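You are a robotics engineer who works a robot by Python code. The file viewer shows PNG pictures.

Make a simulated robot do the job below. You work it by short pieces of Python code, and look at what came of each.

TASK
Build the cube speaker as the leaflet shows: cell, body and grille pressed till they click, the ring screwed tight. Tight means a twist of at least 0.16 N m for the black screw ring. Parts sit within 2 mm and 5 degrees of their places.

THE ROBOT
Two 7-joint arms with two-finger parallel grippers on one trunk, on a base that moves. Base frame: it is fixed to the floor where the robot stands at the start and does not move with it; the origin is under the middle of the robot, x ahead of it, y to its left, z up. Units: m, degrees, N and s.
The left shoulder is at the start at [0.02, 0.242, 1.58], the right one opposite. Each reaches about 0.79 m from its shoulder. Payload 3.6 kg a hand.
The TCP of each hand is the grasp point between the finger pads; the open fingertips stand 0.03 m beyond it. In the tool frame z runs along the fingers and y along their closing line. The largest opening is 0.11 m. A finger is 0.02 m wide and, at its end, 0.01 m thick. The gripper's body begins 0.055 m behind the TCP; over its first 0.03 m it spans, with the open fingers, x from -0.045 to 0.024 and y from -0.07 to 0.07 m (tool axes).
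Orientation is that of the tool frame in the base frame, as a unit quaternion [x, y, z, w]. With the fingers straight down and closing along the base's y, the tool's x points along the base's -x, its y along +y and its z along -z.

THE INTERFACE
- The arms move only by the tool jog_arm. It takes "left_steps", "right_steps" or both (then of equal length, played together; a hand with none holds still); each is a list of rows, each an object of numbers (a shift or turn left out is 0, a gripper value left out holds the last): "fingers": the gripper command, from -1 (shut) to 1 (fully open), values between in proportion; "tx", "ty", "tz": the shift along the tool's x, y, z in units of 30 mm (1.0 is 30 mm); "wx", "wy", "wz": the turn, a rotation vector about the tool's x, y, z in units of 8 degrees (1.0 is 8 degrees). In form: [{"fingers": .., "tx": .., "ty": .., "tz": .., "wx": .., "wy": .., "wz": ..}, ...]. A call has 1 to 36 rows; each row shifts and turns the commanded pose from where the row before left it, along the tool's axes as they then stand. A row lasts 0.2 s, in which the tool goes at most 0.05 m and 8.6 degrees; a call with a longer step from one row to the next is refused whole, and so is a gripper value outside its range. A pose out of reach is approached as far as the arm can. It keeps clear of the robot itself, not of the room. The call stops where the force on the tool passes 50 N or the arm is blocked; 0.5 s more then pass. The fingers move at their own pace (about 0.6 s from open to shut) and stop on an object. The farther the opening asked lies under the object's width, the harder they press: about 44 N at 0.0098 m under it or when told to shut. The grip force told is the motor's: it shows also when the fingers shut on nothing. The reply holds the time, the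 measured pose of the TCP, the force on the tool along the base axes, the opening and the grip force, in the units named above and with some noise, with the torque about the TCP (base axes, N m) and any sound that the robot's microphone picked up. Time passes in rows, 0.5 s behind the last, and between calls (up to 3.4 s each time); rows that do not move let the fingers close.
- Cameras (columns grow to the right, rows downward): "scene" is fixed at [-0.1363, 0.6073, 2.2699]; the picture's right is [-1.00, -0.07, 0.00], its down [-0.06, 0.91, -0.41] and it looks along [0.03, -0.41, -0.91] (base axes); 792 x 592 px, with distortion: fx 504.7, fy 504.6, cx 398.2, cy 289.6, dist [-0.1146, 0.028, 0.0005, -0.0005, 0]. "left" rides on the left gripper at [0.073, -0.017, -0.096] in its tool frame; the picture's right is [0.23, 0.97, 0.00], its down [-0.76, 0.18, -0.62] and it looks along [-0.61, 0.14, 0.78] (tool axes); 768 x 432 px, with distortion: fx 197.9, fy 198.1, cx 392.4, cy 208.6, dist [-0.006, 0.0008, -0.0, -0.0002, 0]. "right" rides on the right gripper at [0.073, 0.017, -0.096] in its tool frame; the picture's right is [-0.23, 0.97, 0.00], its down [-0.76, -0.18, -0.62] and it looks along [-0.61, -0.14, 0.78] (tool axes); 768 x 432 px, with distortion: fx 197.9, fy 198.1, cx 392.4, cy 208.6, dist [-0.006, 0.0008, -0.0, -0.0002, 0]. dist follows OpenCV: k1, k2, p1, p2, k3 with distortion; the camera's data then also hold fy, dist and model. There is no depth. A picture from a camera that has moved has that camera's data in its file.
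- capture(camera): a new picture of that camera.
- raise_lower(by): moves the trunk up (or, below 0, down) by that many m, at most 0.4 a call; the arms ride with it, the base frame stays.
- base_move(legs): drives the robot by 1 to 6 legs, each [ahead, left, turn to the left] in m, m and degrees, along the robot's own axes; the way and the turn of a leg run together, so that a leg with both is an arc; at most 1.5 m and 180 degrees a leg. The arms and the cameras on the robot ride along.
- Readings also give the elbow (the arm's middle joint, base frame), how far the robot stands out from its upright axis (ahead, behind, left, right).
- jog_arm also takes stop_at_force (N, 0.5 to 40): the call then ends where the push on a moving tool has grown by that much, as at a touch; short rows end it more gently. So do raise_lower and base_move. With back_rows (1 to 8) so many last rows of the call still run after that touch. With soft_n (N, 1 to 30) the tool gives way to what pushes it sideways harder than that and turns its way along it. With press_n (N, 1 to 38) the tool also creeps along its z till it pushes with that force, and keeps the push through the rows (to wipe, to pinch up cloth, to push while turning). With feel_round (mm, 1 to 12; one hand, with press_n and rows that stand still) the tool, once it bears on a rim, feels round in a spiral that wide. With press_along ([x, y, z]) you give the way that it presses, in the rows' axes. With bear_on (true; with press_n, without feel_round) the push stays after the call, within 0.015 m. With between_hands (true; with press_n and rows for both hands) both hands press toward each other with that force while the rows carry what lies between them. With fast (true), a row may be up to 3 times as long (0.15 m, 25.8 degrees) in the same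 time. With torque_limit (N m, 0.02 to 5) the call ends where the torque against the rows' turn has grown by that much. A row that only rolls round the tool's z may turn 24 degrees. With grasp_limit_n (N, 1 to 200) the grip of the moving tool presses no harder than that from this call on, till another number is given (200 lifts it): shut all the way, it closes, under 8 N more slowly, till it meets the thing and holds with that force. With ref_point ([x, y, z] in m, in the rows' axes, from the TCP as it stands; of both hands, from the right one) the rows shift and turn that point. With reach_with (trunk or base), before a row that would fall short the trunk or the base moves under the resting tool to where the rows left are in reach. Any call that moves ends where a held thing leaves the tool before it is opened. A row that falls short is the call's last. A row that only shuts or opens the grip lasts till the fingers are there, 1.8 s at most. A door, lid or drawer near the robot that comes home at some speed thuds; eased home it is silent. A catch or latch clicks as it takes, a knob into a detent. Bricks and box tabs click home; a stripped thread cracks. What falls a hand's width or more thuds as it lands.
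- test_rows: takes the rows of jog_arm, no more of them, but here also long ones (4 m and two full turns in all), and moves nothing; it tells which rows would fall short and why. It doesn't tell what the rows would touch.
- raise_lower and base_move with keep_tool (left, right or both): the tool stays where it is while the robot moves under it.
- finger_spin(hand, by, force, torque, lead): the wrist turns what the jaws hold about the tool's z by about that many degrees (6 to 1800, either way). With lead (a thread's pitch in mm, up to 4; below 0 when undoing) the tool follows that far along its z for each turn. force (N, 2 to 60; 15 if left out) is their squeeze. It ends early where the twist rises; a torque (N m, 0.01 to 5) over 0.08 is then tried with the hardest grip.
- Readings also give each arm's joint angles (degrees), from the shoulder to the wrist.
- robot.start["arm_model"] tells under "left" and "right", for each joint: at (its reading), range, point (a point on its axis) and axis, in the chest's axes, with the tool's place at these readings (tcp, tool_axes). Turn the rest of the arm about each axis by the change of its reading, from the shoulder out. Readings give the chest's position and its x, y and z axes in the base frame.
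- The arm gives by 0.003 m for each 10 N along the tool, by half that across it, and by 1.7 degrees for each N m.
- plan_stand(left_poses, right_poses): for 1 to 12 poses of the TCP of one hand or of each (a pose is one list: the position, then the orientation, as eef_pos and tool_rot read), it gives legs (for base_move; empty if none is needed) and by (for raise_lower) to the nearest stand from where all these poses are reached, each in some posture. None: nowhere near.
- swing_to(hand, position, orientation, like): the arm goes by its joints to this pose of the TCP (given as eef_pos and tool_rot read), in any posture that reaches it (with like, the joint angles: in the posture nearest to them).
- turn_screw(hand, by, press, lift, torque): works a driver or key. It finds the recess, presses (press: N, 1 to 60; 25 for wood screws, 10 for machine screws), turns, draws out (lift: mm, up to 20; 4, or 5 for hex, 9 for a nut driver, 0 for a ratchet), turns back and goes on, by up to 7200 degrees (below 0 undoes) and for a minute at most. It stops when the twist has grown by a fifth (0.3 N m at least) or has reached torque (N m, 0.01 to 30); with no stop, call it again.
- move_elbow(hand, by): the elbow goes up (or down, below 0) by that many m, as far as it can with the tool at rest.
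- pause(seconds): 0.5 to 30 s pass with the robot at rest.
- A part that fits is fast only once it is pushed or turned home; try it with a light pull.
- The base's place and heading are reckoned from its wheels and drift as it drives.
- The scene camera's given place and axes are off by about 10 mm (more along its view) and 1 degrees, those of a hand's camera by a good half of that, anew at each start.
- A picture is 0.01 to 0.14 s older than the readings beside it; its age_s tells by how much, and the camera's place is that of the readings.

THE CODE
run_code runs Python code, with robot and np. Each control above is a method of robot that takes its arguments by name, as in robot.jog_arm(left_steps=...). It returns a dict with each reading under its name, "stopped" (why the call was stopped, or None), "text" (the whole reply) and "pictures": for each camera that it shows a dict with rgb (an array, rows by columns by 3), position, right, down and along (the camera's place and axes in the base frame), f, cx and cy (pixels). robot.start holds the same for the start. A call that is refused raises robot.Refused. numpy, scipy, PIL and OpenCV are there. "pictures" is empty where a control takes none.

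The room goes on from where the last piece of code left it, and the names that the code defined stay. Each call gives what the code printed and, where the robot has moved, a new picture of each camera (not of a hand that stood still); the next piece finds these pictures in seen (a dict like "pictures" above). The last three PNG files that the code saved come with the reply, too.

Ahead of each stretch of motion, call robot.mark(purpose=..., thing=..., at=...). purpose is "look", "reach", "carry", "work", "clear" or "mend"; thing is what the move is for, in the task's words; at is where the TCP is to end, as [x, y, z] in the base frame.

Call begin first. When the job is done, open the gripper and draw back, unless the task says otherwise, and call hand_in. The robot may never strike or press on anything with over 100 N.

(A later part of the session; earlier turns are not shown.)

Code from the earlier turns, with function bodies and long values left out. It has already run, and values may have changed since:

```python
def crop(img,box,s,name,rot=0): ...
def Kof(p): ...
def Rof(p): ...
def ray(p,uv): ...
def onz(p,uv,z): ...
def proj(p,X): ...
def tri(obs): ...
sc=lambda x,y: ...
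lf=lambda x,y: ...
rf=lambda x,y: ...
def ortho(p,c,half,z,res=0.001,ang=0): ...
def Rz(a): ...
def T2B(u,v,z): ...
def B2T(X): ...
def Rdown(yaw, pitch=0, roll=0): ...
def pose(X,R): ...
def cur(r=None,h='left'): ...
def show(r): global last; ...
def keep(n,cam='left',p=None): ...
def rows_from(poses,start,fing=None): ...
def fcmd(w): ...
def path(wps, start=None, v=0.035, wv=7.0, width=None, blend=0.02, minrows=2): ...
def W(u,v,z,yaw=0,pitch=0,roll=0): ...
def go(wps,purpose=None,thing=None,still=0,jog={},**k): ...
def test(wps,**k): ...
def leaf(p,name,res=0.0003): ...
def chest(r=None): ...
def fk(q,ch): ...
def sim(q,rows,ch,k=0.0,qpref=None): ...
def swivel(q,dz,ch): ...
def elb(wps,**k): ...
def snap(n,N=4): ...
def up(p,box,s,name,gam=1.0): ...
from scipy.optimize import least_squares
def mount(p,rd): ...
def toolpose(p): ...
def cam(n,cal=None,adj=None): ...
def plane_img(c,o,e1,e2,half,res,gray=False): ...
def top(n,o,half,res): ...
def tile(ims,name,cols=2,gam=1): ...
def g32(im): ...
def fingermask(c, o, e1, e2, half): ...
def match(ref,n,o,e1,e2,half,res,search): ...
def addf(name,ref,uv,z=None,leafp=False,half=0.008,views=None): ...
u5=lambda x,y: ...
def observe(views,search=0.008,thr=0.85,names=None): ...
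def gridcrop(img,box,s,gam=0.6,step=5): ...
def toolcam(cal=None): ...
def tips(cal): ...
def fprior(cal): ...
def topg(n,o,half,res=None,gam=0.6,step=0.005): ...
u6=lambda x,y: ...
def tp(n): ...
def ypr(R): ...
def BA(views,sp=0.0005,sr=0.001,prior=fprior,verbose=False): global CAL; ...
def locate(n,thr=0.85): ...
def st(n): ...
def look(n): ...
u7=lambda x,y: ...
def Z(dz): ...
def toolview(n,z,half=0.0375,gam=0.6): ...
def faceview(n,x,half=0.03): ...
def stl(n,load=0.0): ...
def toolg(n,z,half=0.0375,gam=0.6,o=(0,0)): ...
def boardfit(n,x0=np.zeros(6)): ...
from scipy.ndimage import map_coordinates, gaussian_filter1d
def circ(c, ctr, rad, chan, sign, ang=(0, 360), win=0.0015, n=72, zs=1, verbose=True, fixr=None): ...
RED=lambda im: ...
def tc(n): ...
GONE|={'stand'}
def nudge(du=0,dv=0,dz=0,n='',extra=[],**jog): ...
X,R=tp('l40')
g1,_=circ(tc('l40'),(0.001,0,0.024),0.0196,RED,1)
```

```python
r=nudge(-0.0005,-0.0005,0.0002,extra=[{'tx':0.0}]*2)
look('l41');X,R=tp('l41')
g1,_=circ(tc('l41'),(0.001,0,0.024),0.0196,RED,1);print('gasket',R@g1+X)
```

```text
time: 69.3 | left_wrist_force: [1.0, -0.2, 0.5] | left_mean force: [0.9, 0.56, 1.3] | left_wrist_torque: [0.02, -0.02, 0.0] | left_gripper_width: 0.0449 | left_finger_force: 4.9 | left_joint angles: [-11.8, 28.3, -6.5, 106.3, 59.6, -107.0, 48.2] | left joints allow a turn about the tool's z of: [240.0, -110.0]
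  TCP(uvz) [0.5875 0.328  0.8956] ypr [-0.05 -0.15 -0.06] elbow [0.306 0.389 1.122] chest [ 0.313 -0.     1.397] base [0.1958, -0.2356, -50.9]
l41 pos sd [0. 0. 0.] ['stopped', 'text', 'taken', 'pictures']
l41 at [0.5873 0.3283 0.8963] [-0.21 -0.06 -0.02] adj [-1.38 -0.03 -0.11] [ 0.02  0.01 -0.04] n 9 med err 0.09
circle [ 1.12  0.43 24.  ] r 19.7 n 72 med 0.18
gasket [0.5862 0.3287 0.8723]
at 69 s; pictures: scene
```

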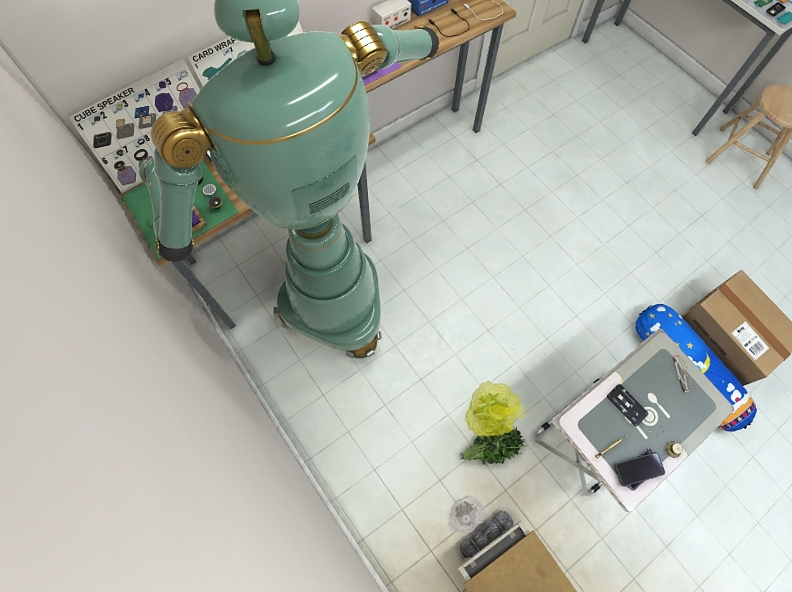

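```python
r=nudge(0,0,0.0009,extra=[{'tx':0.0}]*2)
look('l42');X,R=tp('l42')
g1,_=circ(tc('l42'),(0.001,0,0.024),0.0196,RED,1);print('gasket',R@g1+X)
tile([topg('l38',(0.585,0.329,0.8603),0.0375),topg('l42',(0.585,0.329,0.8603),0.0375)],'b.png')
```

```text
time: 70.0 | left_wrist_force: [0.0, 0.9, 0.1] | left_mean force: [-0.14, -0.06, 0.15] | left_wrist_torque: [0.02, -0.01, -0.03] | left_gripper_width: 0.0449 | left_finger_force: 5.2 | left_joint angles: [-11.8, 28.3, -6.5, 106.5, 59.7, -107.2, 48.4] | left joints allow a turn about the tool's z of: [240.0, -110.0]
  TCP(uvz) [0.5875 0.3266 0.8978] ypr [-0.05 -0.15 -0.06] elbow [0.307 0.386 1.119] chest [ 0.313 -0.     1.397] base [0.1958, -0.2356, -50.9]
l42 pos sd [0. 0. 0.] ['stopped', 'text', 'taken', 'pictures']
l42 at [0.5867 0.3273 0.8969] [-0.21 -0.11 -0.07] adj [ 0.86 -0.85  0.06] [ 0.01  0.   -0.07] n 9 med err 0.08
circle [ 1.17  0.46 24.  ] r 19.68 n 72 med 0.11
gasket [0.5856 0.3277 0.8729]
at 70 s; pictures: scene, b.png
```

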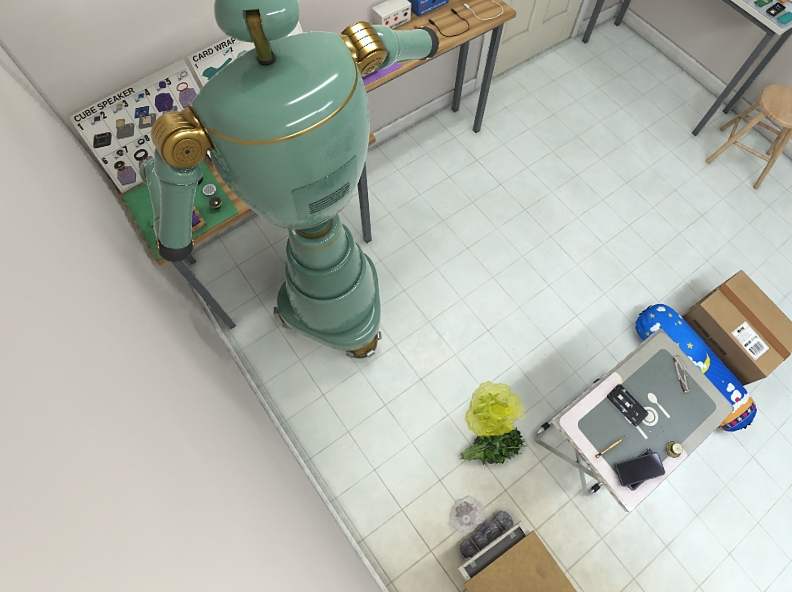

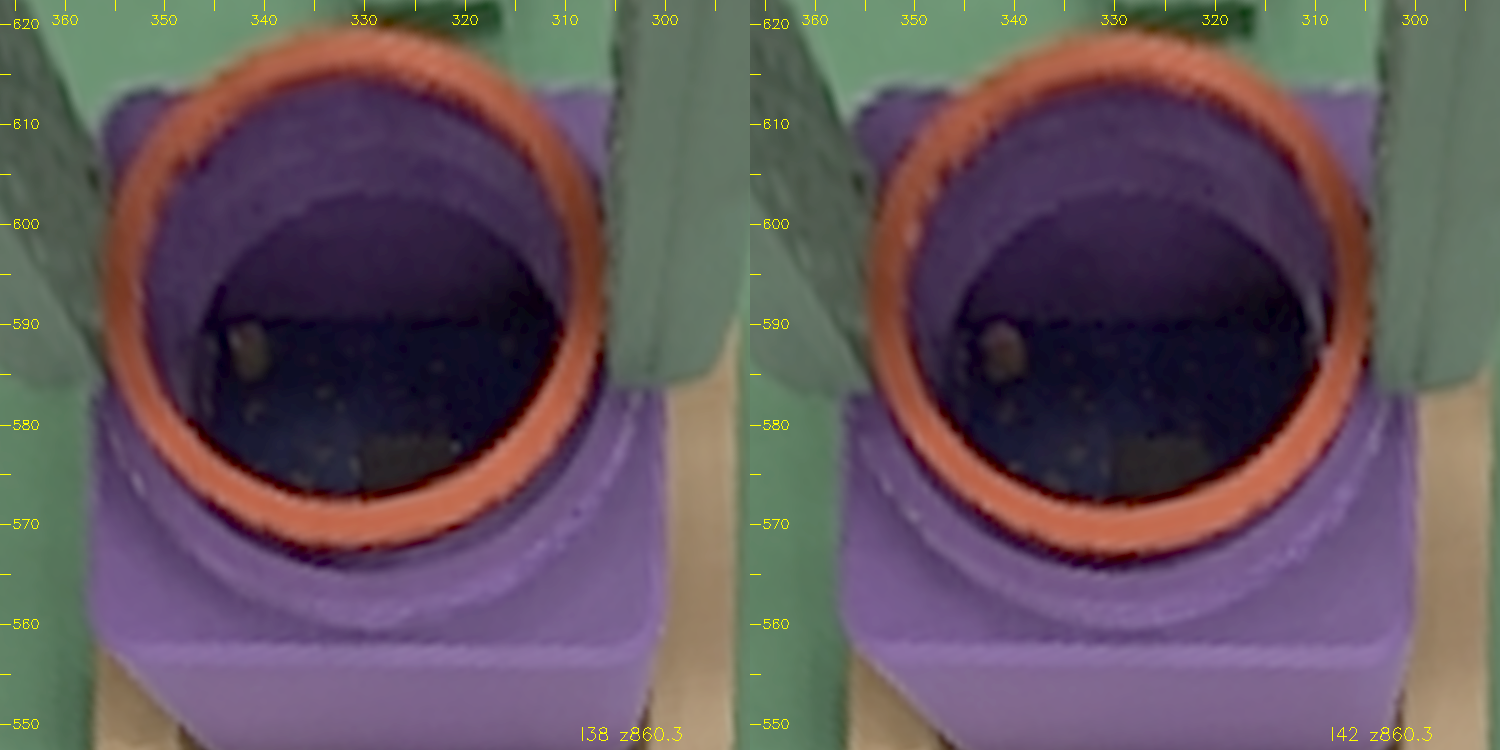

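```python
r=nudge(-0.0002,0.0007,0.0,extra=[{'tx':0.0}]*2)
look('l43');X,R=tp('l43')
g1,_=circ(tc('l43'),(0.001,0,0.024),0.0196,RED,1);G=R@g1+X;print('gasket',G)
if np.hypot(G[0]-0.5853,G[1]-0.3285)<0.00055:
    robot.mark(purpose='clear',thing='gasket',at=list(map(float,T2B(*X))))
    r=robot.jog_arm(left_steps=[{'fingers':fcmd(0.054)},{'tx':0.0}]);show(r)
    look('l44')
    tile([topg('l44',(0.585,0.329,0.868),0.0375),topg('l44',(0.585,0.329,0.864),0.0375)],'b.png')
```

```text
time: 70.7 | left_wrist_force: [-0.6, -0.1, -0.2] | left_mean force: [0.13, 0.09, -0.51] | left_wrist_torque: [0.03, 0.0, -0.04] | left_gripper_width: 0.0449 | left_finger_force: 4.9 | left_joint angles: [-12.0, 28.4, -6.4, 106.4, 59.8, -106.9, 48.1] | left joints allow a turn about the tool's z of: [240.0, -110.0]
  TCP(uvz) [0.5864 0.3283 0.8957] ypr [-0.05 -0.15 -0.06] elbow [0.307 0.39  1.123] chest [ 0.313 -0.     1.397] base [0.1958, -0.2356, -50.9]
l43 pos sd [0. 0. 0.] ['stopped', 'text', 'taken', 'pictures']
l43 at [0.5862 0.3289 0.8963] [-0.21 -0.12 -0.08] adj [0.59 0.43 0.11] [ 0.04  0.   -0.09] n 9 med err 0.12
circle [ 1.14  0.47 24.  ] r 19.69 n 72 med 0.11
gasket [0.5852 0.3294 0.8723]
at 71 s; pictures: scene
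```

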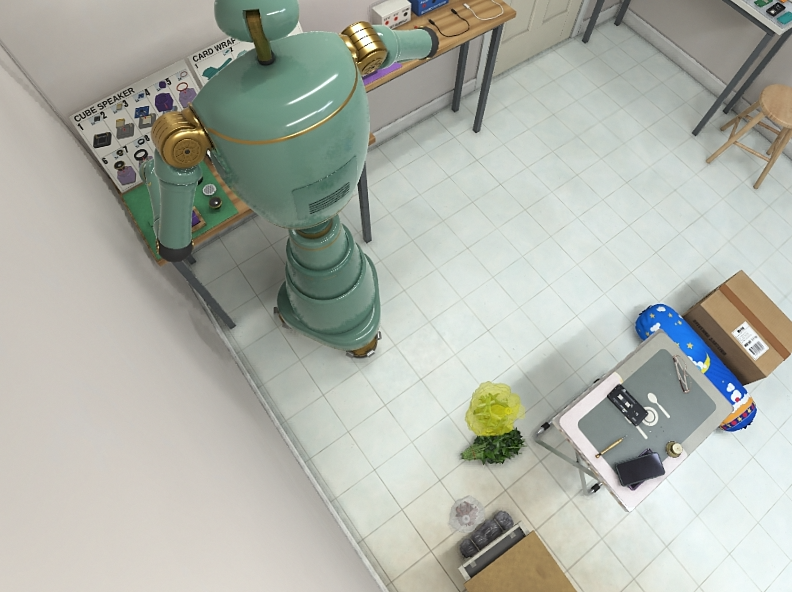

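```python
r=nudge(0,-0.0005,0.0,extra=[{'tx':0.0}]*2)
look('l44');X,R=tp('l44')
g1,_=circ(tc('l44'),(0.001,0,0.024),0.0196,RED,1);G=R@g1+X;print('gasket',G)
if np.hypot(G[0]-0.5853,G[1]-0.3286)<0.00055:
    robot.mark(purpose='clear',thing='gasket',at=list(map(float,T2B(*X))))
    r=robot.jog_arm(left_steps=[{'fingers':fcmd(0.054)},{'tx':0.0}]);show(r)
    look('l45')
    tile([topg('l45',(0.585,0.329,0.868),0.0375),topg('l45',(0.585,0.329,0.866),0.0375)],'b.png')
```

```text
time: 71.4 | left_wrist_force: [-0.1, -0.6, 1.1] | left_mean force: [0.11, -0.24, 0.23] | left_wrist_torque: [-0.01, -0.01, -0.04] | left_gripper_width: 0.0449 | left_finger_force: 5.5 | left_joint angles: [-12.0, 28.3, -6.5, 106.5, 59.6, -106.9, 48.2] | left joints allow a turn about the tool's z of: [240.0, -110.0]
  TCP(uvz) [0.587  0.3283 0.8953] ypr [-0.05 -0.15 -0.06] elbow [0.305 0.386 1.121] chest [ 0.313 -0.     1.397] base [0.1958, -0.2356, -50.9]
l44 pos sd [0. 0. 0.] ['stopped', 'text', 'taken', 'pictures']
l44 at [0.586  0.3282 0.8963] [-0.22 -0.12 -0.06] adj [-0.22 -0.95 -0.62] [ 0.02  0.01 -0.12] n 9 med err 0.14
circle [ 1.16  0.46 24.  ] r 19.69 n 72 med 0.18
gasket [0.5849 0.3286 0.8723]
time: 72.2 | left_wrist_force: [0.3, 0.0, 1.3] | left_mean force: [0.13, -0.03, 0.35] | left_wrist_torque: [0.01, -0.02, 0.03] | left_gripper_width: 0.0541 | left_finger_force: 0.0 | left_joint angles: [-11.9, 28.3, -6.5, 106.4, 59.6, -106.9, 48.2] | left joints allow a turn about the tool's z of: [240.0, -110.0]
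  TCP(uvz) [0.5872 0.3283 0.895 ] ypr [-0.05 -0.15 -0.06] elbow [0.305 0.384 1.121] chest [ 0.313 -0.     1.397] base [0.1958, -0.2356, -50.9]
l45 pos sd [0. 0. 0.] ['stopped', 'text', 'taken', 'pictures']
l45 at [0.5862 0.3281 0.8959] [-0.23 -0.11 -0.06] adj [-0.21 -0.89 -0.68] [ 0.03  0.01 -0.12] n 9 med err 0.11
at 72 s; pictures: scene, left, b.png
```

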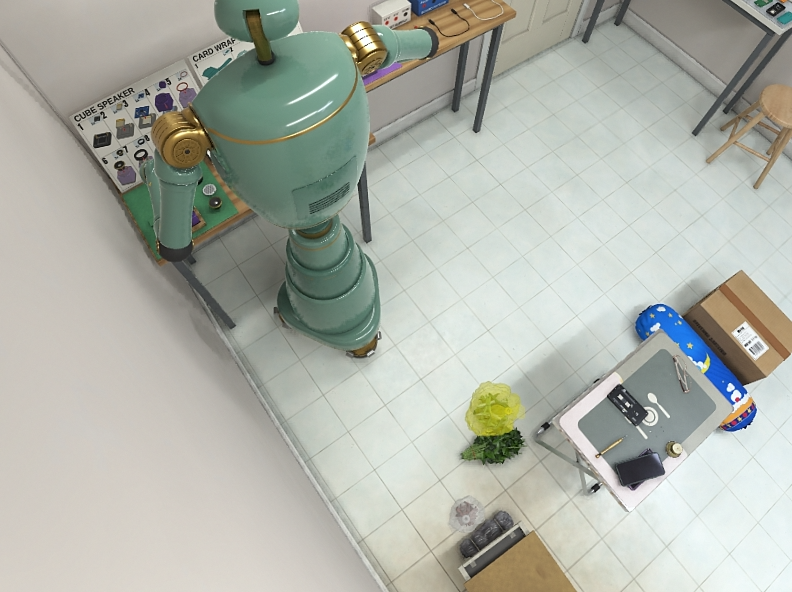

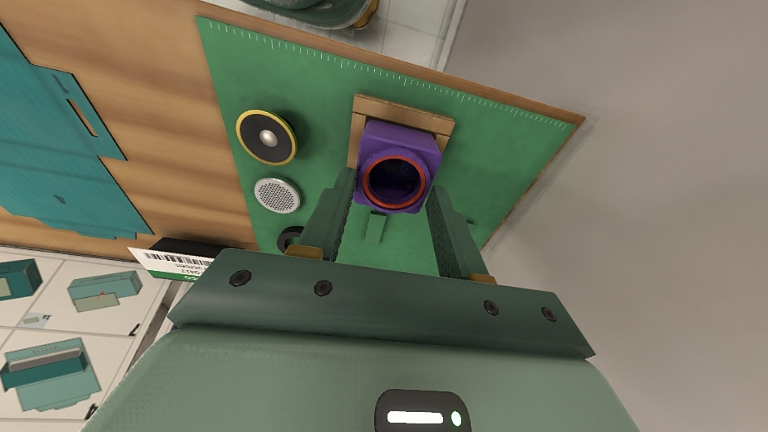

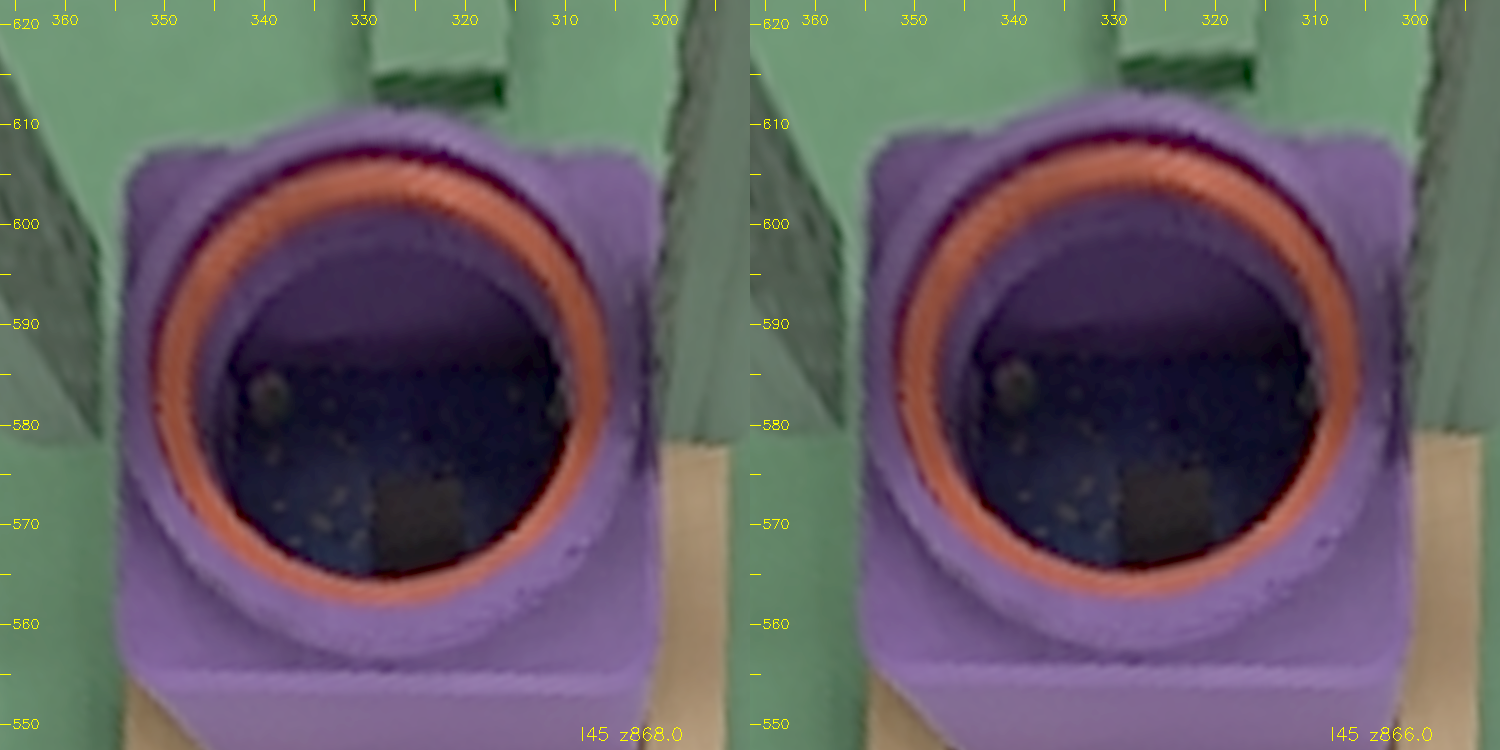

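```python
circ(cam('l45'),(0.5853,0.3285,0.8665),0.0197,RED,1)
circ(cam('l45'),(0.5853,0.3285,0.8665),0.0228,RED,-1,ang=(-80,80))
YEL=lambda im:im[...,0]-im[...,2]*0.8
for z in (0.826,0.829,0.832):
    for n in('l45','l5','l12','l9','l3'): print(n,end=' ');circ(cam(n),(0.585,0.226,z),0.02,YEL,1,win=0.006)
tile([topg(n,(0.585,0.226,0.829),0.0375) for n in('l45','l12','l3','l5')],'b.png')
```

```text
circle [584.5  328.41 866.5 ] r 19.6 n 72 med 0.1
circle [584.71 328.42 866.5 ] r 22.73 n 32 med 0.05
l45 circle [591.19 220.36 826.  ] r 20.38 n 72 med 0.04
l5 circle [590.57 219.73 826.  ] r 20.43 n 72 med 0.04
l12 circle [591.7  219.88 826.  ] r 20.54 n 72 med 0.26
l9 circle [591.7  219.79 826.  ] r 20.55 n 72 med 0.05
l3 circle [588.5  225.49 826.  ] r 20.06 n 72 med 0.1
l45 circle [589.72 222.   829.  ] r 20.02 n 72 med 0.04
l5 circle [589.56 221.93 829.  ] r 20.04 n 72 med 0.04
l12 circle [589.78 221.99 829.  ] r 20.08 n 72 med 0.03
l9 circle [589.73 221.94 829.  ] r 20.07 n 72 med 0.04
l3 circle [589.03 223.06 829.  ] r 19.86 n 72 med 0.1
l45 circle [588.25 223.65 832.  ] r 19.64 n 72 med 0.01
l5 circle [588.53 224.16 832.  ] r 19.63 n 72 med 0.01
l12 circle [587.61 224.36 832.  ] r 19.55 n 72 med 0.01
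l9 circle [587.75 224.06 832.  ] r 19.6 n 72 med 0.02
l3 circle [589.58 220.64 832.  ] r 19.64 n 72 med 0.07
at 72 s; pictures: b.png
```

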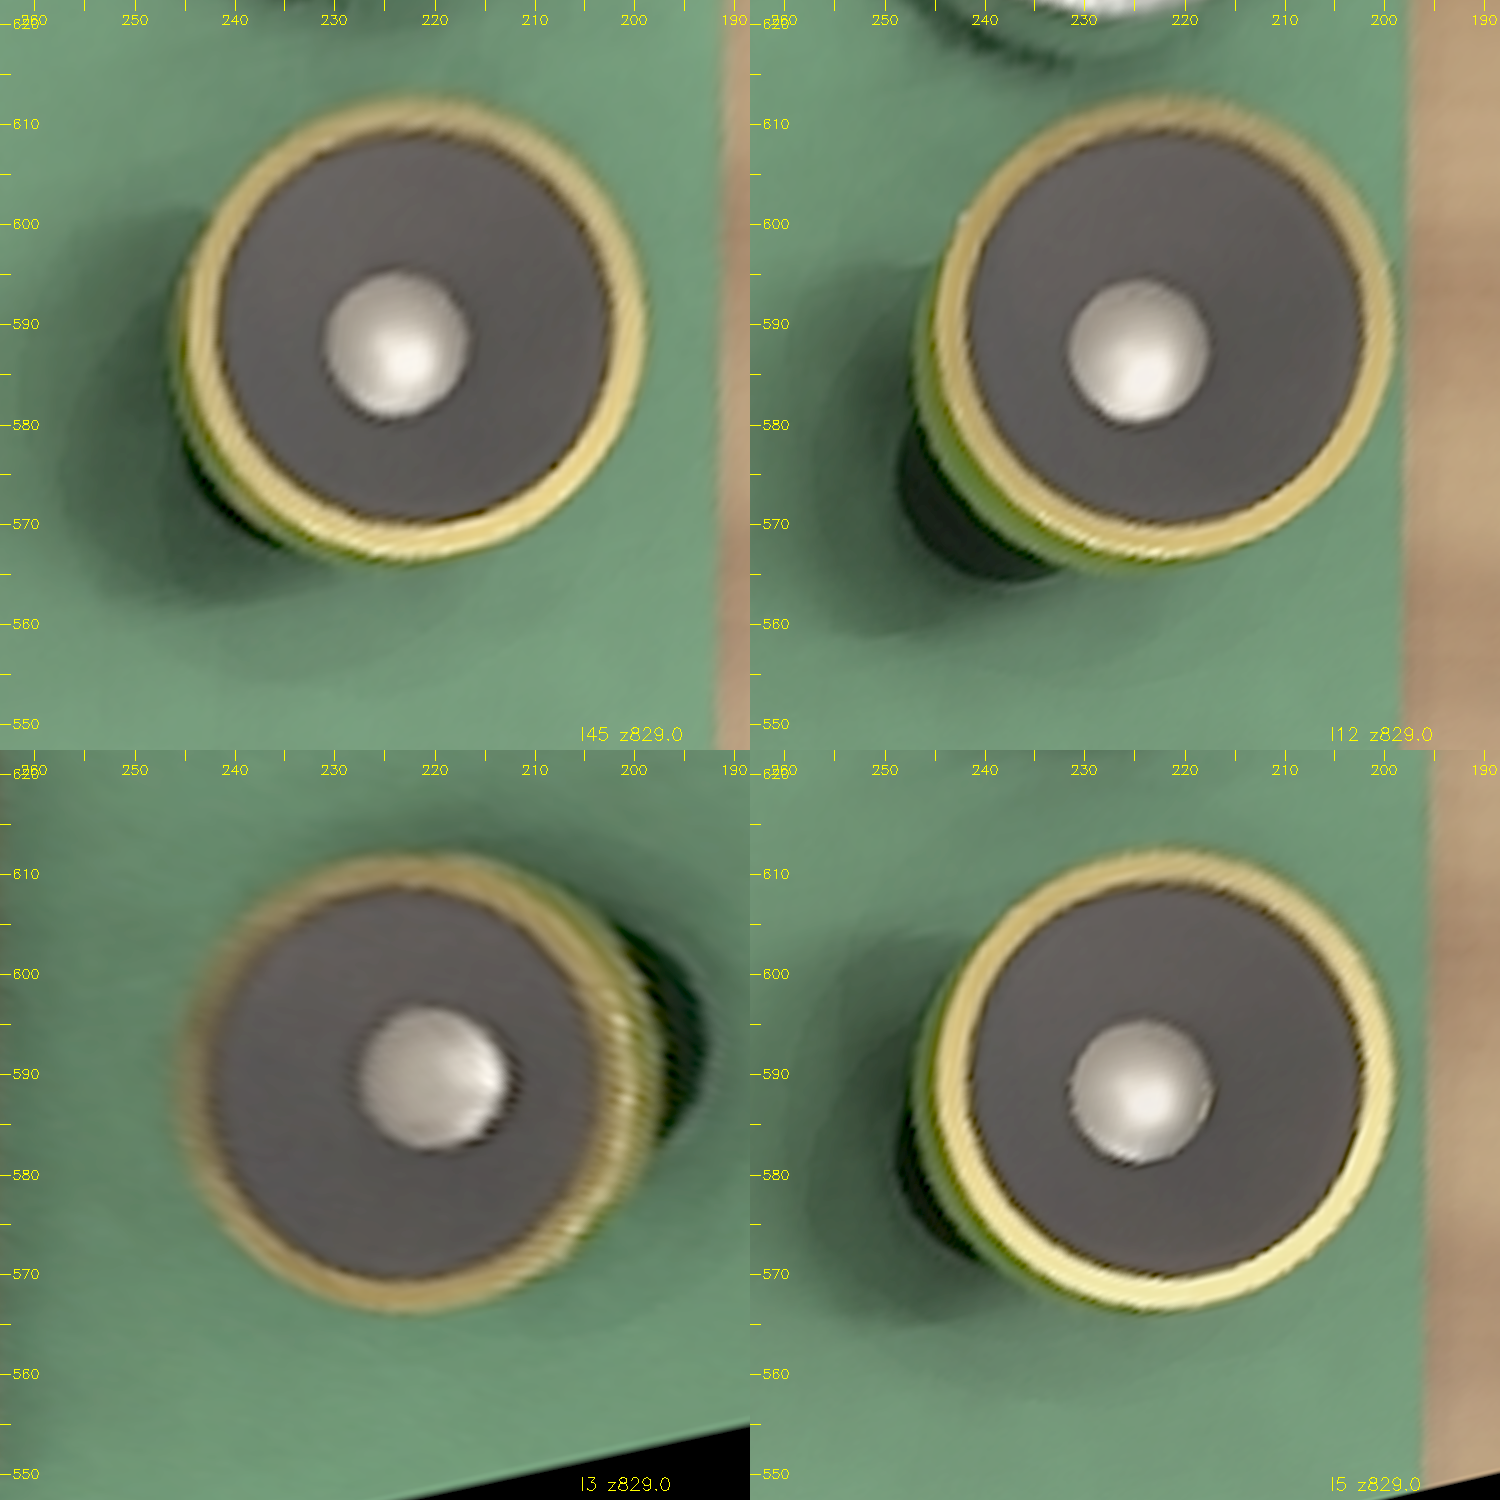

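```python
X,R=tp('l45')
w=[W(X[0],X[1],0.910,-0.2),W(0.5895,0.2223,0.910,0),W(0.5895,0.2223,0.866,0)]
elb(w)
rows=path(w,start=st('l45'),v=0.028,blend=0.011,width=0.058)
robot.mark(purpose='reach',thing='driver',at=list(map(float,T2B(0.5895,0.2223,0.8532))))
r=robot.jog_arm(left_steps=rows);show(r)
look('l46');X,R=tp('l46')
d,rr=circ(cam('l46'),(0.5895,0.2223,0.8295),0.02,YEL,1,win=0.003)
if abs(rr-0.01998)<0.0003:
    r=go([W(d[0],d[1],0.8532,0)],start=st('l46'),v=0.008,still=1)
    look('l47')
    for z in(0.0225,0.0237,0.025): circ(tc('l47'),(0,0,z),0.02,YEL,1,win=0.003)
```

```text
elbow max v 0.387 q [  -7.   18.  -20.  102.   48. -107.   57.]
time: 74.3 | left_wrist_force: [-0.2, -0.4, 0.4] | left_wrist_torque: [-0.02, -0.05, -0.02] | left_gripper_width: 0.0582 | left_finger_force: 0.1 | left_joint angles: [-6.4, 18.3, -19.9, 101.6, 48.0, -106.4, 57.5] | left joints allow a turn about the tool's z of: [260.0, -70.0]
  TCP(uvz) [0.5916 0.2223 0.8658] ypr [0.35 0.05 0.1 ] elbow [0.328 0.329 1.096] chest [ 0.313 -0.     1.397] base [0.1958, -0.2356, -50.9]
l46 pos sd [0. 0. 0.] ['stopped', 'text', 'taken', 'pictures']
l46 at [0.5915 0.2227 0.8665] [-0.06  0.04  0.08] adj [-0.73 -0.86  0.02] [-0.07 -0.01 -0.32] n 6 med err 0.14
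circle [589.49 222.36 829.5 ] r 19.95 n 72 med 0.05
time: 75.2 | left_wrist_force: [0.3, -0.3, -0.3] | left_wrist_torque: [-0.01, 0.0, 0.0] | left_gripper_width: 0.0582 | left_finger_force: 0.0 | left_joint angles: [-6.7, 18.4, -20.8, 99.6, 46.1, -102.9, 56.2] | left joints allow a turn about the tool's z of: [260.0, -70.0]
  TCP(uvz) [0.5888 0.2224 0.8535] ypr [ 0.46 -0.05 -0.1 ] elbow [0.322 0.331 1.097] chest [ 0.313 -0.     1.397] base [0.1958, -0.2356, -50.9]
l47 pos sd [0. 0. 0.] ['stopped', 'text', 'taken', 'pictures']
l47 at [0.5875 0.2218 0.8542] [ 0.28 -0.01  0.03] adj [ 1.37 -0.71 -0.3 ] [-0.03 -0.03 -0.13] n 7 med err 0.16
circle [-0.59  0.31 22.5 ] r 19.62 n 72 med 0.05
circle [-1.36  0.48 23.7 ] r 19.82 n 72 med 0.01
circle [-2.2   0.68 25.  ] r 20.03 n 72 med 0.05
at 75 s; pictures: scene, left
```

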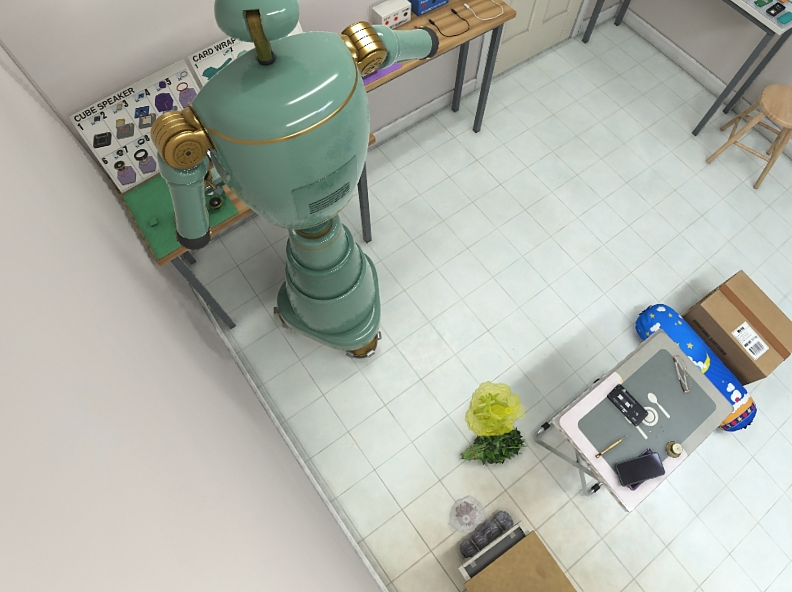

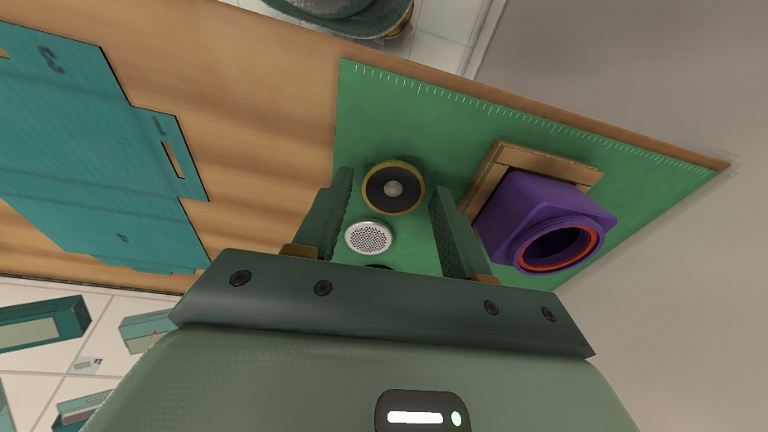

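```python
r=nudge(0.0012,0.0003,-0.0011,extra=[{'fingers':-1.0}],grasp_limit_n=12)
look('l48')
for z in(0.0225,0.0237,0.025): circ(tc('l48'),(0,0,z),0.02,YEL,1,win=0.003)
tile([toolg('l48',0.0237),topg('l47',(0.585,0.329,0.866),0.0375)],'b.png')
circ(cam('l47'),(0.5853,0.3285,0.866),0.0228,RED,-1,ang=(0,170))
```

```text
time: 76.5 | left_wrist_force: [-1.3, 0.6, 0.2] | left_wrist_torque: [0.0, 0.0, 0.0] | left_gripper_width: 0.0447 | left_finger_force: 7.6 | left_joint angles: [-6.3, 18.3, -20.8, 99.0, 46.2, -102.8, 56.0] | left joints allow a turn about the tool's z of: [260.0, -70.0]
  TCP(uvz) [0.5879 0.2231 0.8536] ypr [0.35 0.15 0.06] elbow [0.327 0.332 1.096] chest [ 0.313 -0.     1.397] base [0.1958, -0.2356, -50.9]
l48 pos sd [0. 0. 0.] ['stopped', 'text', 'taken', 'pictures']
l48 at [0.589  0.2221 0.8527] [0.26 0.1  0.07] adj [-0.78  0.44 -0.41] [-0.09 -0.03 -0.02] n 7 med err 0.16
circle [-0.2   0.28 22.5 ] r 19.9 n 72 med 0.09
circle [-0.98  0.46 23.7 ] r 20.1 n 72 med 0.08
circle [-1.81  0.66 25.  ] r 20.32 n 72 med 0.1
circle [585.21 329.75 866.  ] r 22.75 n 34 med 0.08
at 77 s; pictures: scene, left, b.png
```

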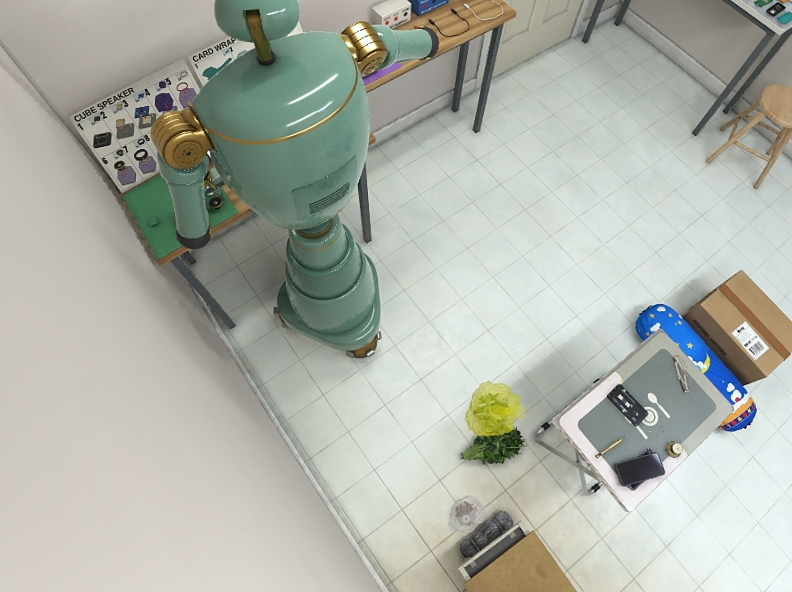

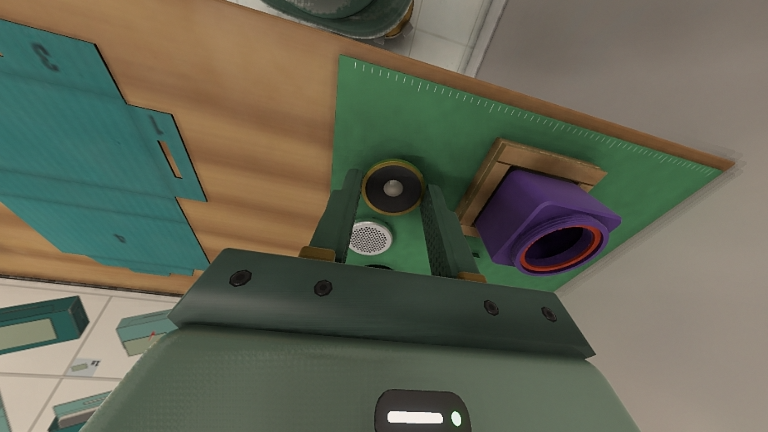

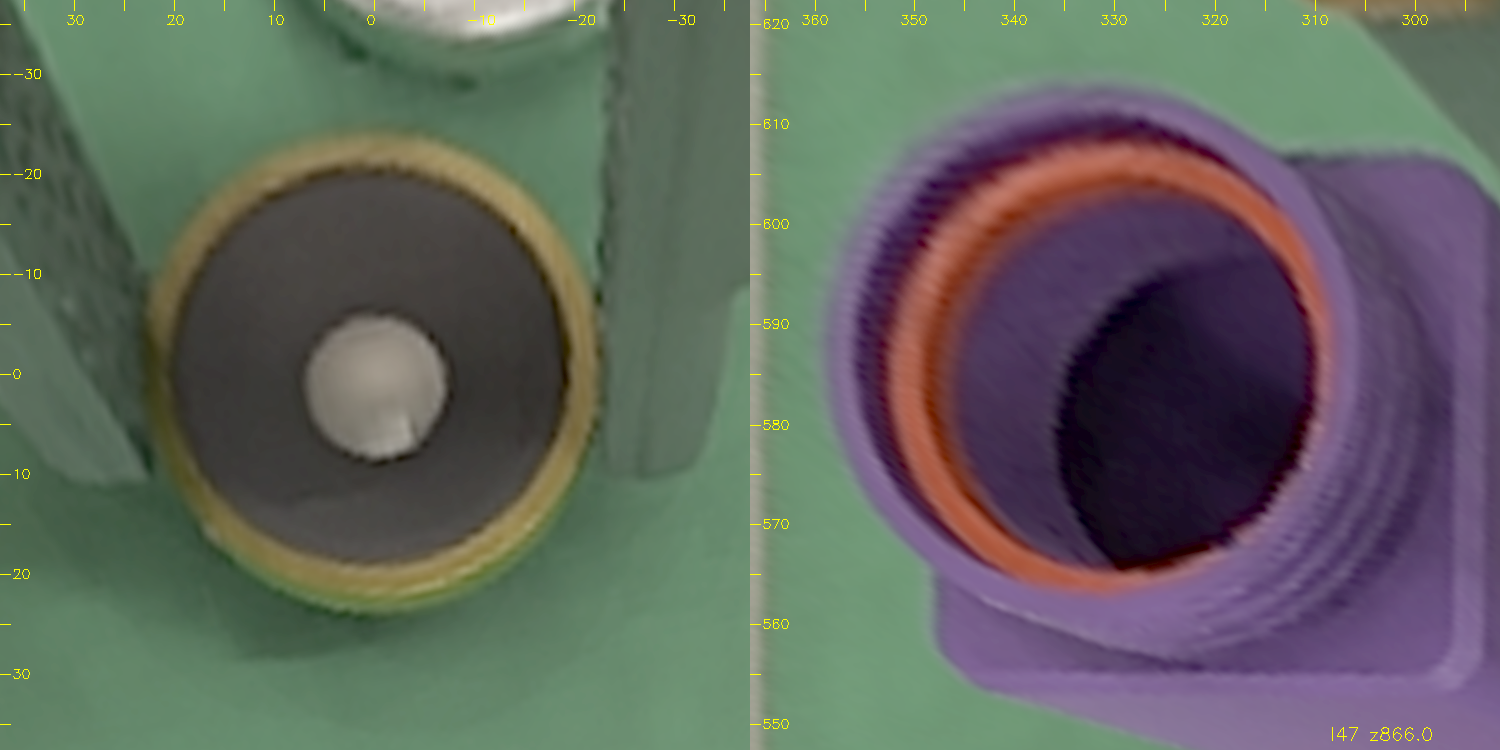

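```python
GONE|={'drv'}
X,R=tp('l48')
r=go([W(X[0],X[1],0.932,0.2),W(0.5848,0.3282,0.932,0),W(0.5848,0.3282,0.9005,0)],'carry','driver',start=st('l48'),v=0.022,blend=0.01,still=1)
look('l49');X,R=tp('l49')
g1,_=circ(tc('l49'),(0,0,0.0228),0.02,YEL,1,win=0.003);print('driver',R@g1+X)
tile([toolg('l49',0.0228),topg('l49',(0.585,0.329,0.8603),0.0375)],'b.png')
```

```text
time: 79.5 | left_wrist_force: [-0.4, -0.3, -0.8] | left_wrist_torque: [0.0, 0.01, 0.01] | left_gripper_width: 0.0447 | left_finger_force: 8.0 | left_joint angles: [-12.5, 27.3, -5.1, 107.4, 60.0, -108.7, 48.0] | left joints allow a turn about the tool's z of: [240.0, -110.0]
  TCP(uvz) [0.5863 0.3267 0.8994] ypr [-0.21 -0.05 -0.1 ] elbow [0.301 0.382 1.12 ] chest [ 0.313 -0.     1.397] base [0.1958, -0.2356, -50.9]
l49 pos sd [0. 0. 0.] ['stopped', 'text', 'taken', 'pictures']
l49 at [0.5843 0.3282 0.9002] [-0.26 -0.   -0.06] adj [ 0.21 -0.17 -0.46] [-0.04 -0.01 -0.13] n 9 med err 0.13
circle [-0.37  0.31 22.8 ] r 19.95 n 72 med 0.01
driver [0.5847 0.3284 0.8774]
at 80 s; pictures: scene, left, b.png
```

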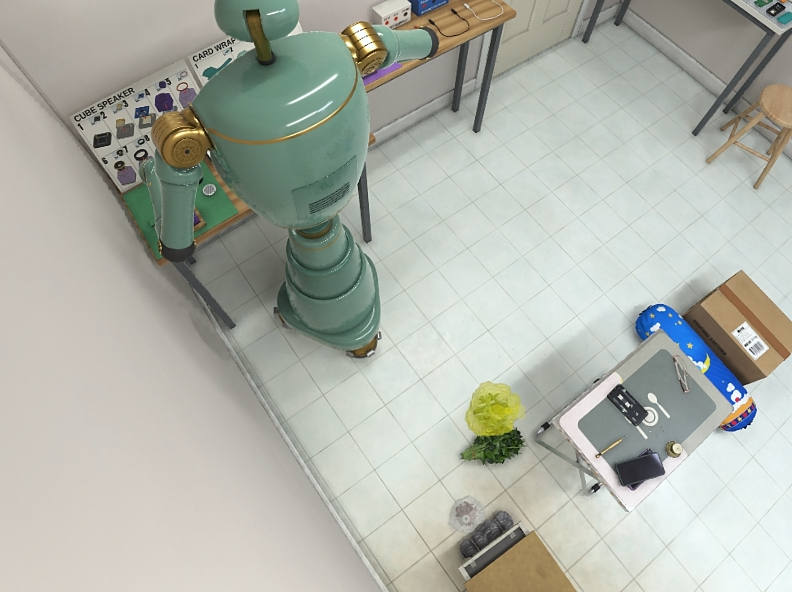

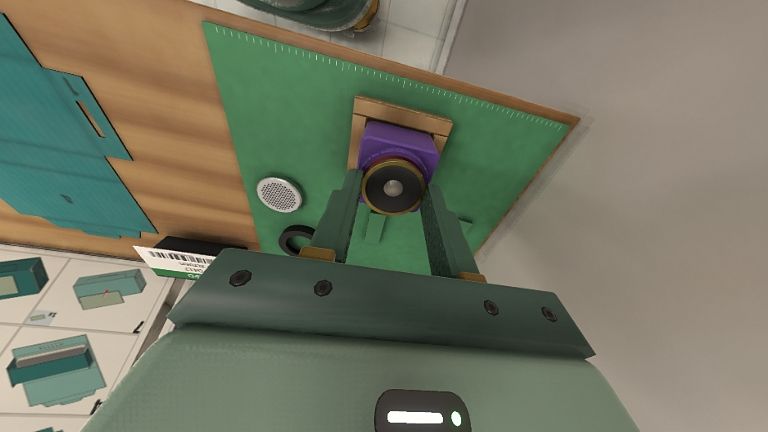

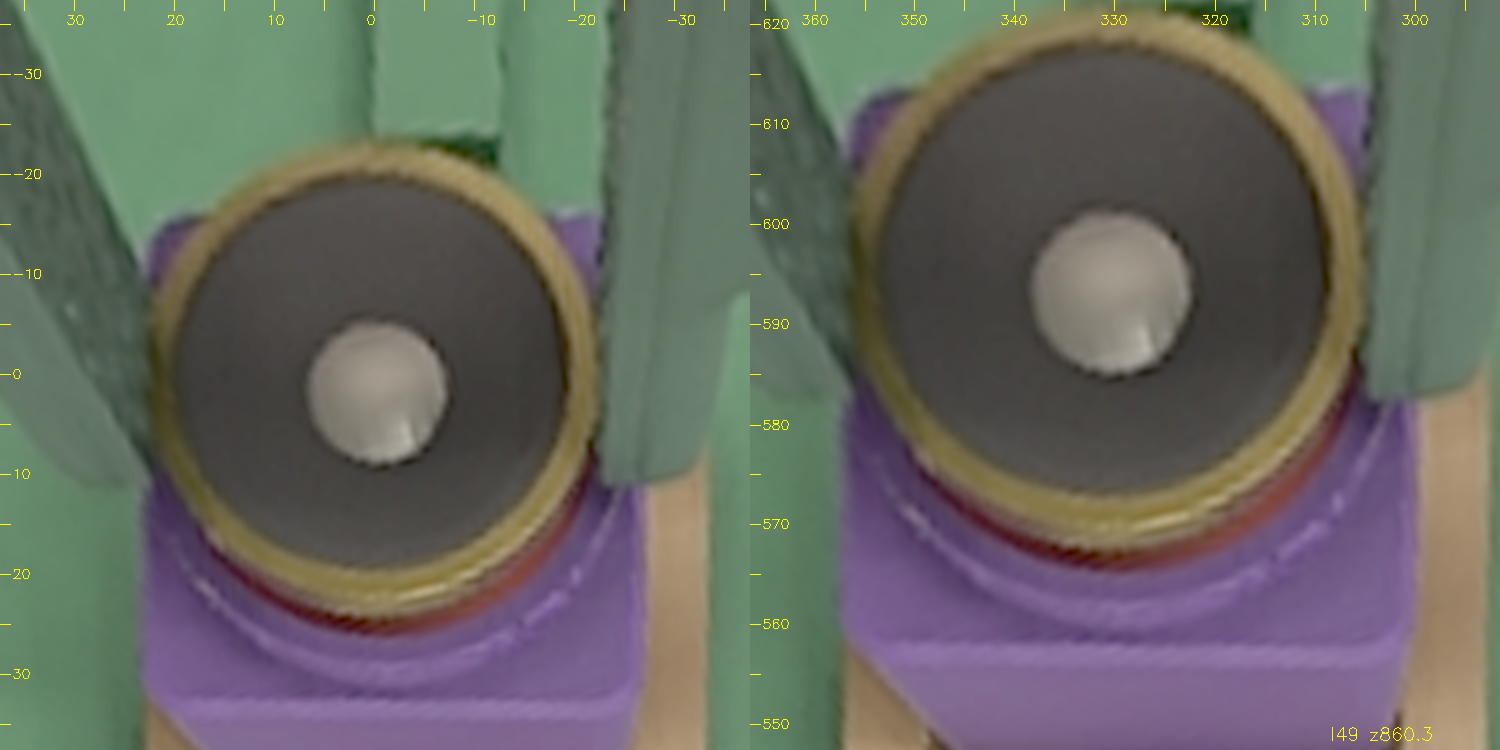

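```python
r=nudge(0.0003,0.0,-0.0033,extra=[{'tx':0.0}]*2)
look('l50');X,R=tp('l50')
g1,_=circ(tc('l50'),(0,0,0.0228),0.02,YEL,1,win=0.003);G=R@g1+X;print('driver',G)
if np.hypot(G[0]-0.5852,G[1]-0.3285)<0.0006:
    robot.mark(purpose='clear',thing='driver',at=list(map(float,T2B(*X))))
    r=robot.jog_arm(left_steps=[{'fingers':fcmd(0.056)},{'tx':0.0}]);show(r)
    look('l51')
    for z in(0.868,0.869,0.870,0.871):circ(cam('l51'),(0.585,0.3285,z),0.02,YEL,1,win=0.003)
    tile([topg('l51',(0.585,0.329,0.868),0.0375),topg('l45',(0.585,0.329,0.868),0.0375)],'b.png')
```

```text
time: 80.2 | left_wrist_force: [0.1, -0.4, -0.7] | left_mean force: [0.48, 0.23, -0.52] | left_wrist_torque: [-0.01, 0.04, -0.02] | left_gripper_width: 0.0447 | left_finger_force: 8.3 | left_joint angles: [-12.5, 26.6, -4.7, 106.9, 59.3, -108.6, 47.2] | left joints allow a turn about the tool's z of: [240.0, -110.0]
  TCP(uvz) [0.5857 0.3282 0.8969] ypr [-0.21 -0.05 -0.1 ] elbow [0.302 0.378 1.117] chest [ 0.313 -0.     1.397] base [0.1958, -0.2356, -50.9]
l50 pos sd [0. 0. 0.] ['stopped', 'text', 'taken', 'pictures']
l50 at [0.5843 0.3283 0.897 ] [-0.27  0.   -0.03] adj [-0.2  -0.29  0.14] [-0.02  0.    0.1 ] n 9 med err 0.1
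circle [-0.36  0.33 22.8 ] r 19.95 n 72 med 0.01
driver [0.5847 0.3286 0.8742]
time: 81.0 | left_wrist_force: [-0.3, -0.7, 0.2] | left_mean force: [-0.22, 0.15, -0.3] | left_wrist_torque: [-0.03, 0.03, 0.0] | left_gripper_width: 0.0557 | left_finger_force: 0.0 | left_joint angles: [-12.4, 26.6, -4.7, 106.8, 59.3, -108.5, 47.2] | left joints allow a turn about the tool's z of: [240.0, -110.0]
  TCP(uvz) [0.586  0.3281 0.8966] ypr [-0.21 -0.05 -0.1 ] elbow [0.302 0.378 1.117] chest [ 0.313 -0.     1.397] base [0.1958, -0.2356, -50.9]
l51 pos sd [0. 0. 0.] ['stopped', 'text', 'taken', 'pictures']
l51 at [0.5845 0.3281 0.8966] [-0.28 -0.   -0.04] adj [-0.26 -0.31  0.  ] [-0.03 -0.    0.09] n 9 med err 0.13
circle [586.41 328.89 868.  ] r 20.36 n 72 med 0.01
circle [585.79 328.75 869.  ] r 20.2 n 72 med 0.02
circle [585.17 328.6  870.  ] r 20.03 n 72 med 0.02
circle [584.54 328.45 871.  ] r 19.87 n 72 med 0.01
at 81 s; pictures: scene, left, b.png
```

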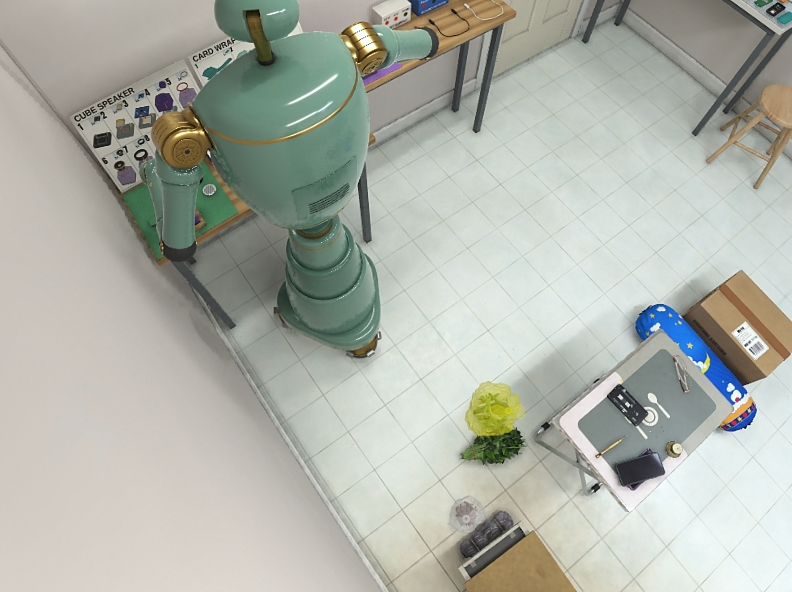

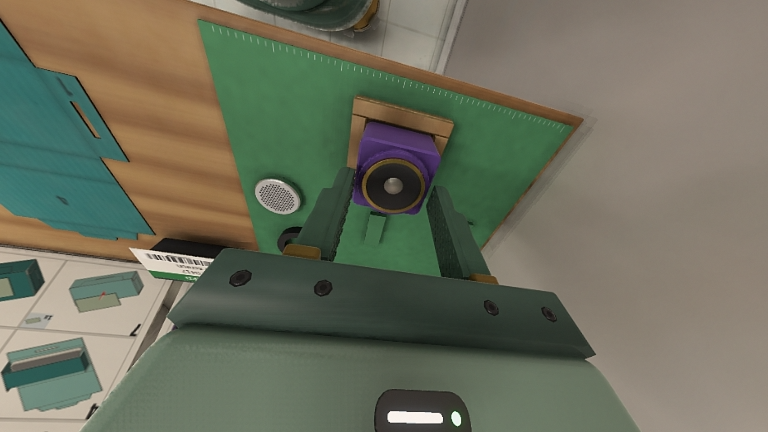

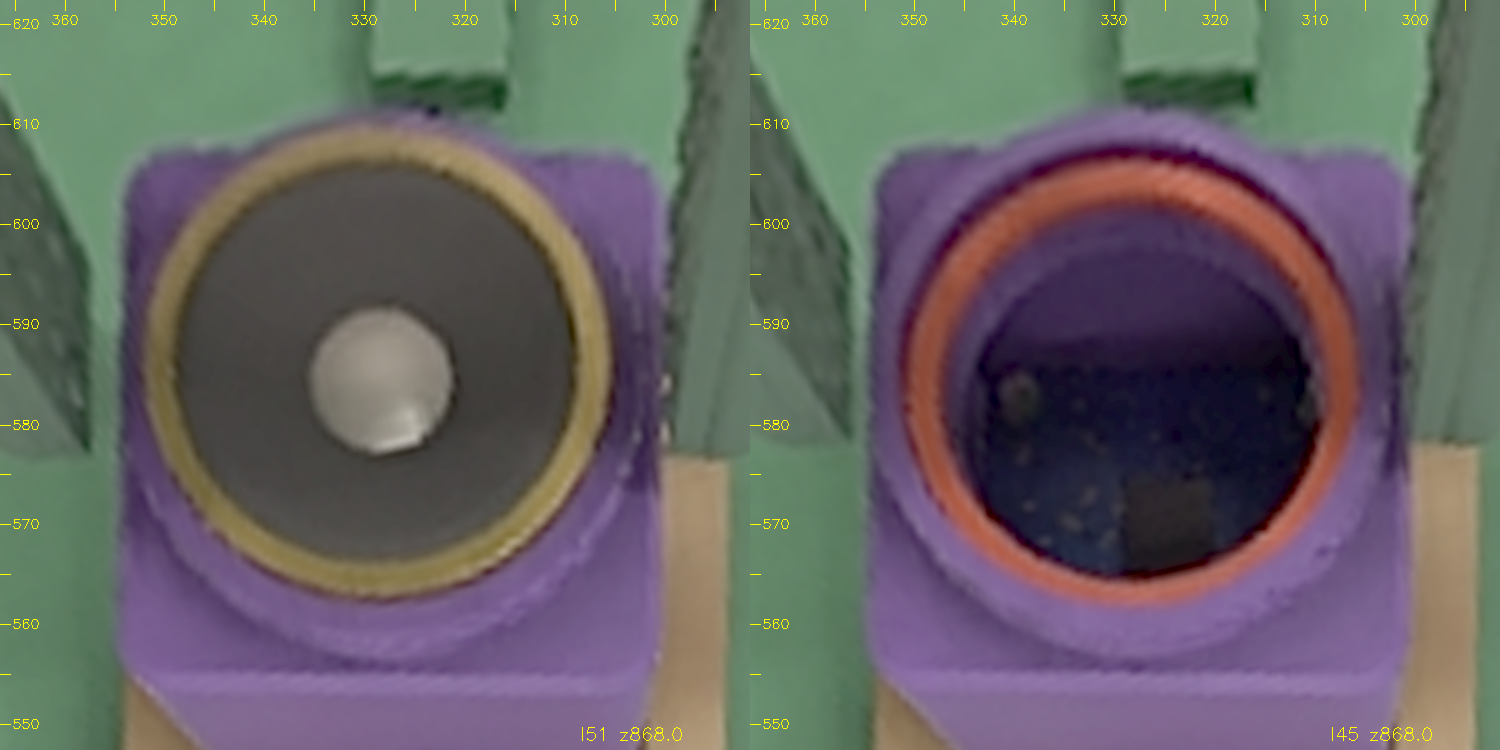

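```python
def edgepts(c,ctr,rad,chan,sign,ang=(0,360),win=0.0015,n=72):
    img=chan(c['rgb'].astype(np.float32));ctr=np.array(ctr,float);out=[]
    for a in np.radians(np.concatenate([np.arange(a,b,360/n) for a,b in np.array(ang).reshape(-1,2)])):
        rs=rad+np.arange(-win,win+1e-9,0.00005);d=np.array([np.cos(a),np.sin(a),0]);t=np.array([-d[1],d[0],0])
        pr=np.mean([map_coordinates(img,proj(c,ctr+rs[:,None]*d+k*t)[:,::-1].T,order=3,mode='nearest') for k in(-0.0006,0,0.0006)],0)
        g=sign*gaussian_filter1d(pr,4,order=1,mode='nearest');i=np.argmax(g)
        if 0<i<len(rs)-1: out.append(proj(c,ctr+rs[i]*d)[0])
    return out
def fit3d(obs,ctr,rad,fix=True):
    rays=[ray(c,uv) for c,pts in obs for uv in pts];O=np.array([a for a,b in rays]);D=np.array([b for a,b in rays])
    def f(x):
        n=np.array([x[3],x[4],1.]);n/=np.linalg.norm(n);t=((x[:3]-O)@n)/(D@n)
        return (np.linalg.norm(O+t[:,None]*D-x[:3],axis=1)-(rad if fix else x[5]))/0.0001
    s=least_squares(f,np.r_[ctr,0,0,rad],loss='cauchy',x_scale=[1e-3]*3+[.03,.03,1e-3])
    print('3d centre',(s.x[:3]*1000).round(2),'tilt deg',np.degrees(s.x[3:5]).round(2),'r',round(s.x[5]*1000,2),'med',np.median(abs(s.fun)).round(2));return s.x
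c=cam('l51');fit3d([(c,edgepts(c,(0.585,0.3285,0.8703),0.02,YEL,1))],(0.585,0.3285,0.8703),0.01997)
tile([topg(n,(0.738,0.238,0.816),0.045,gam=0.45) for n in('l22','l35','l3','l6')],'b.png')
tile([topg(n,(0.658,0.215,0.8133),0.0375,gam=0.8) for n in('l22','l35','l3','l47')],'a.png')
```

```text
3d centre [584.89 328.55 870.45] tilt deg [0.11 0.18] r 19.97 med 0.41
at 81 s; pictures: b.png, a.png
```

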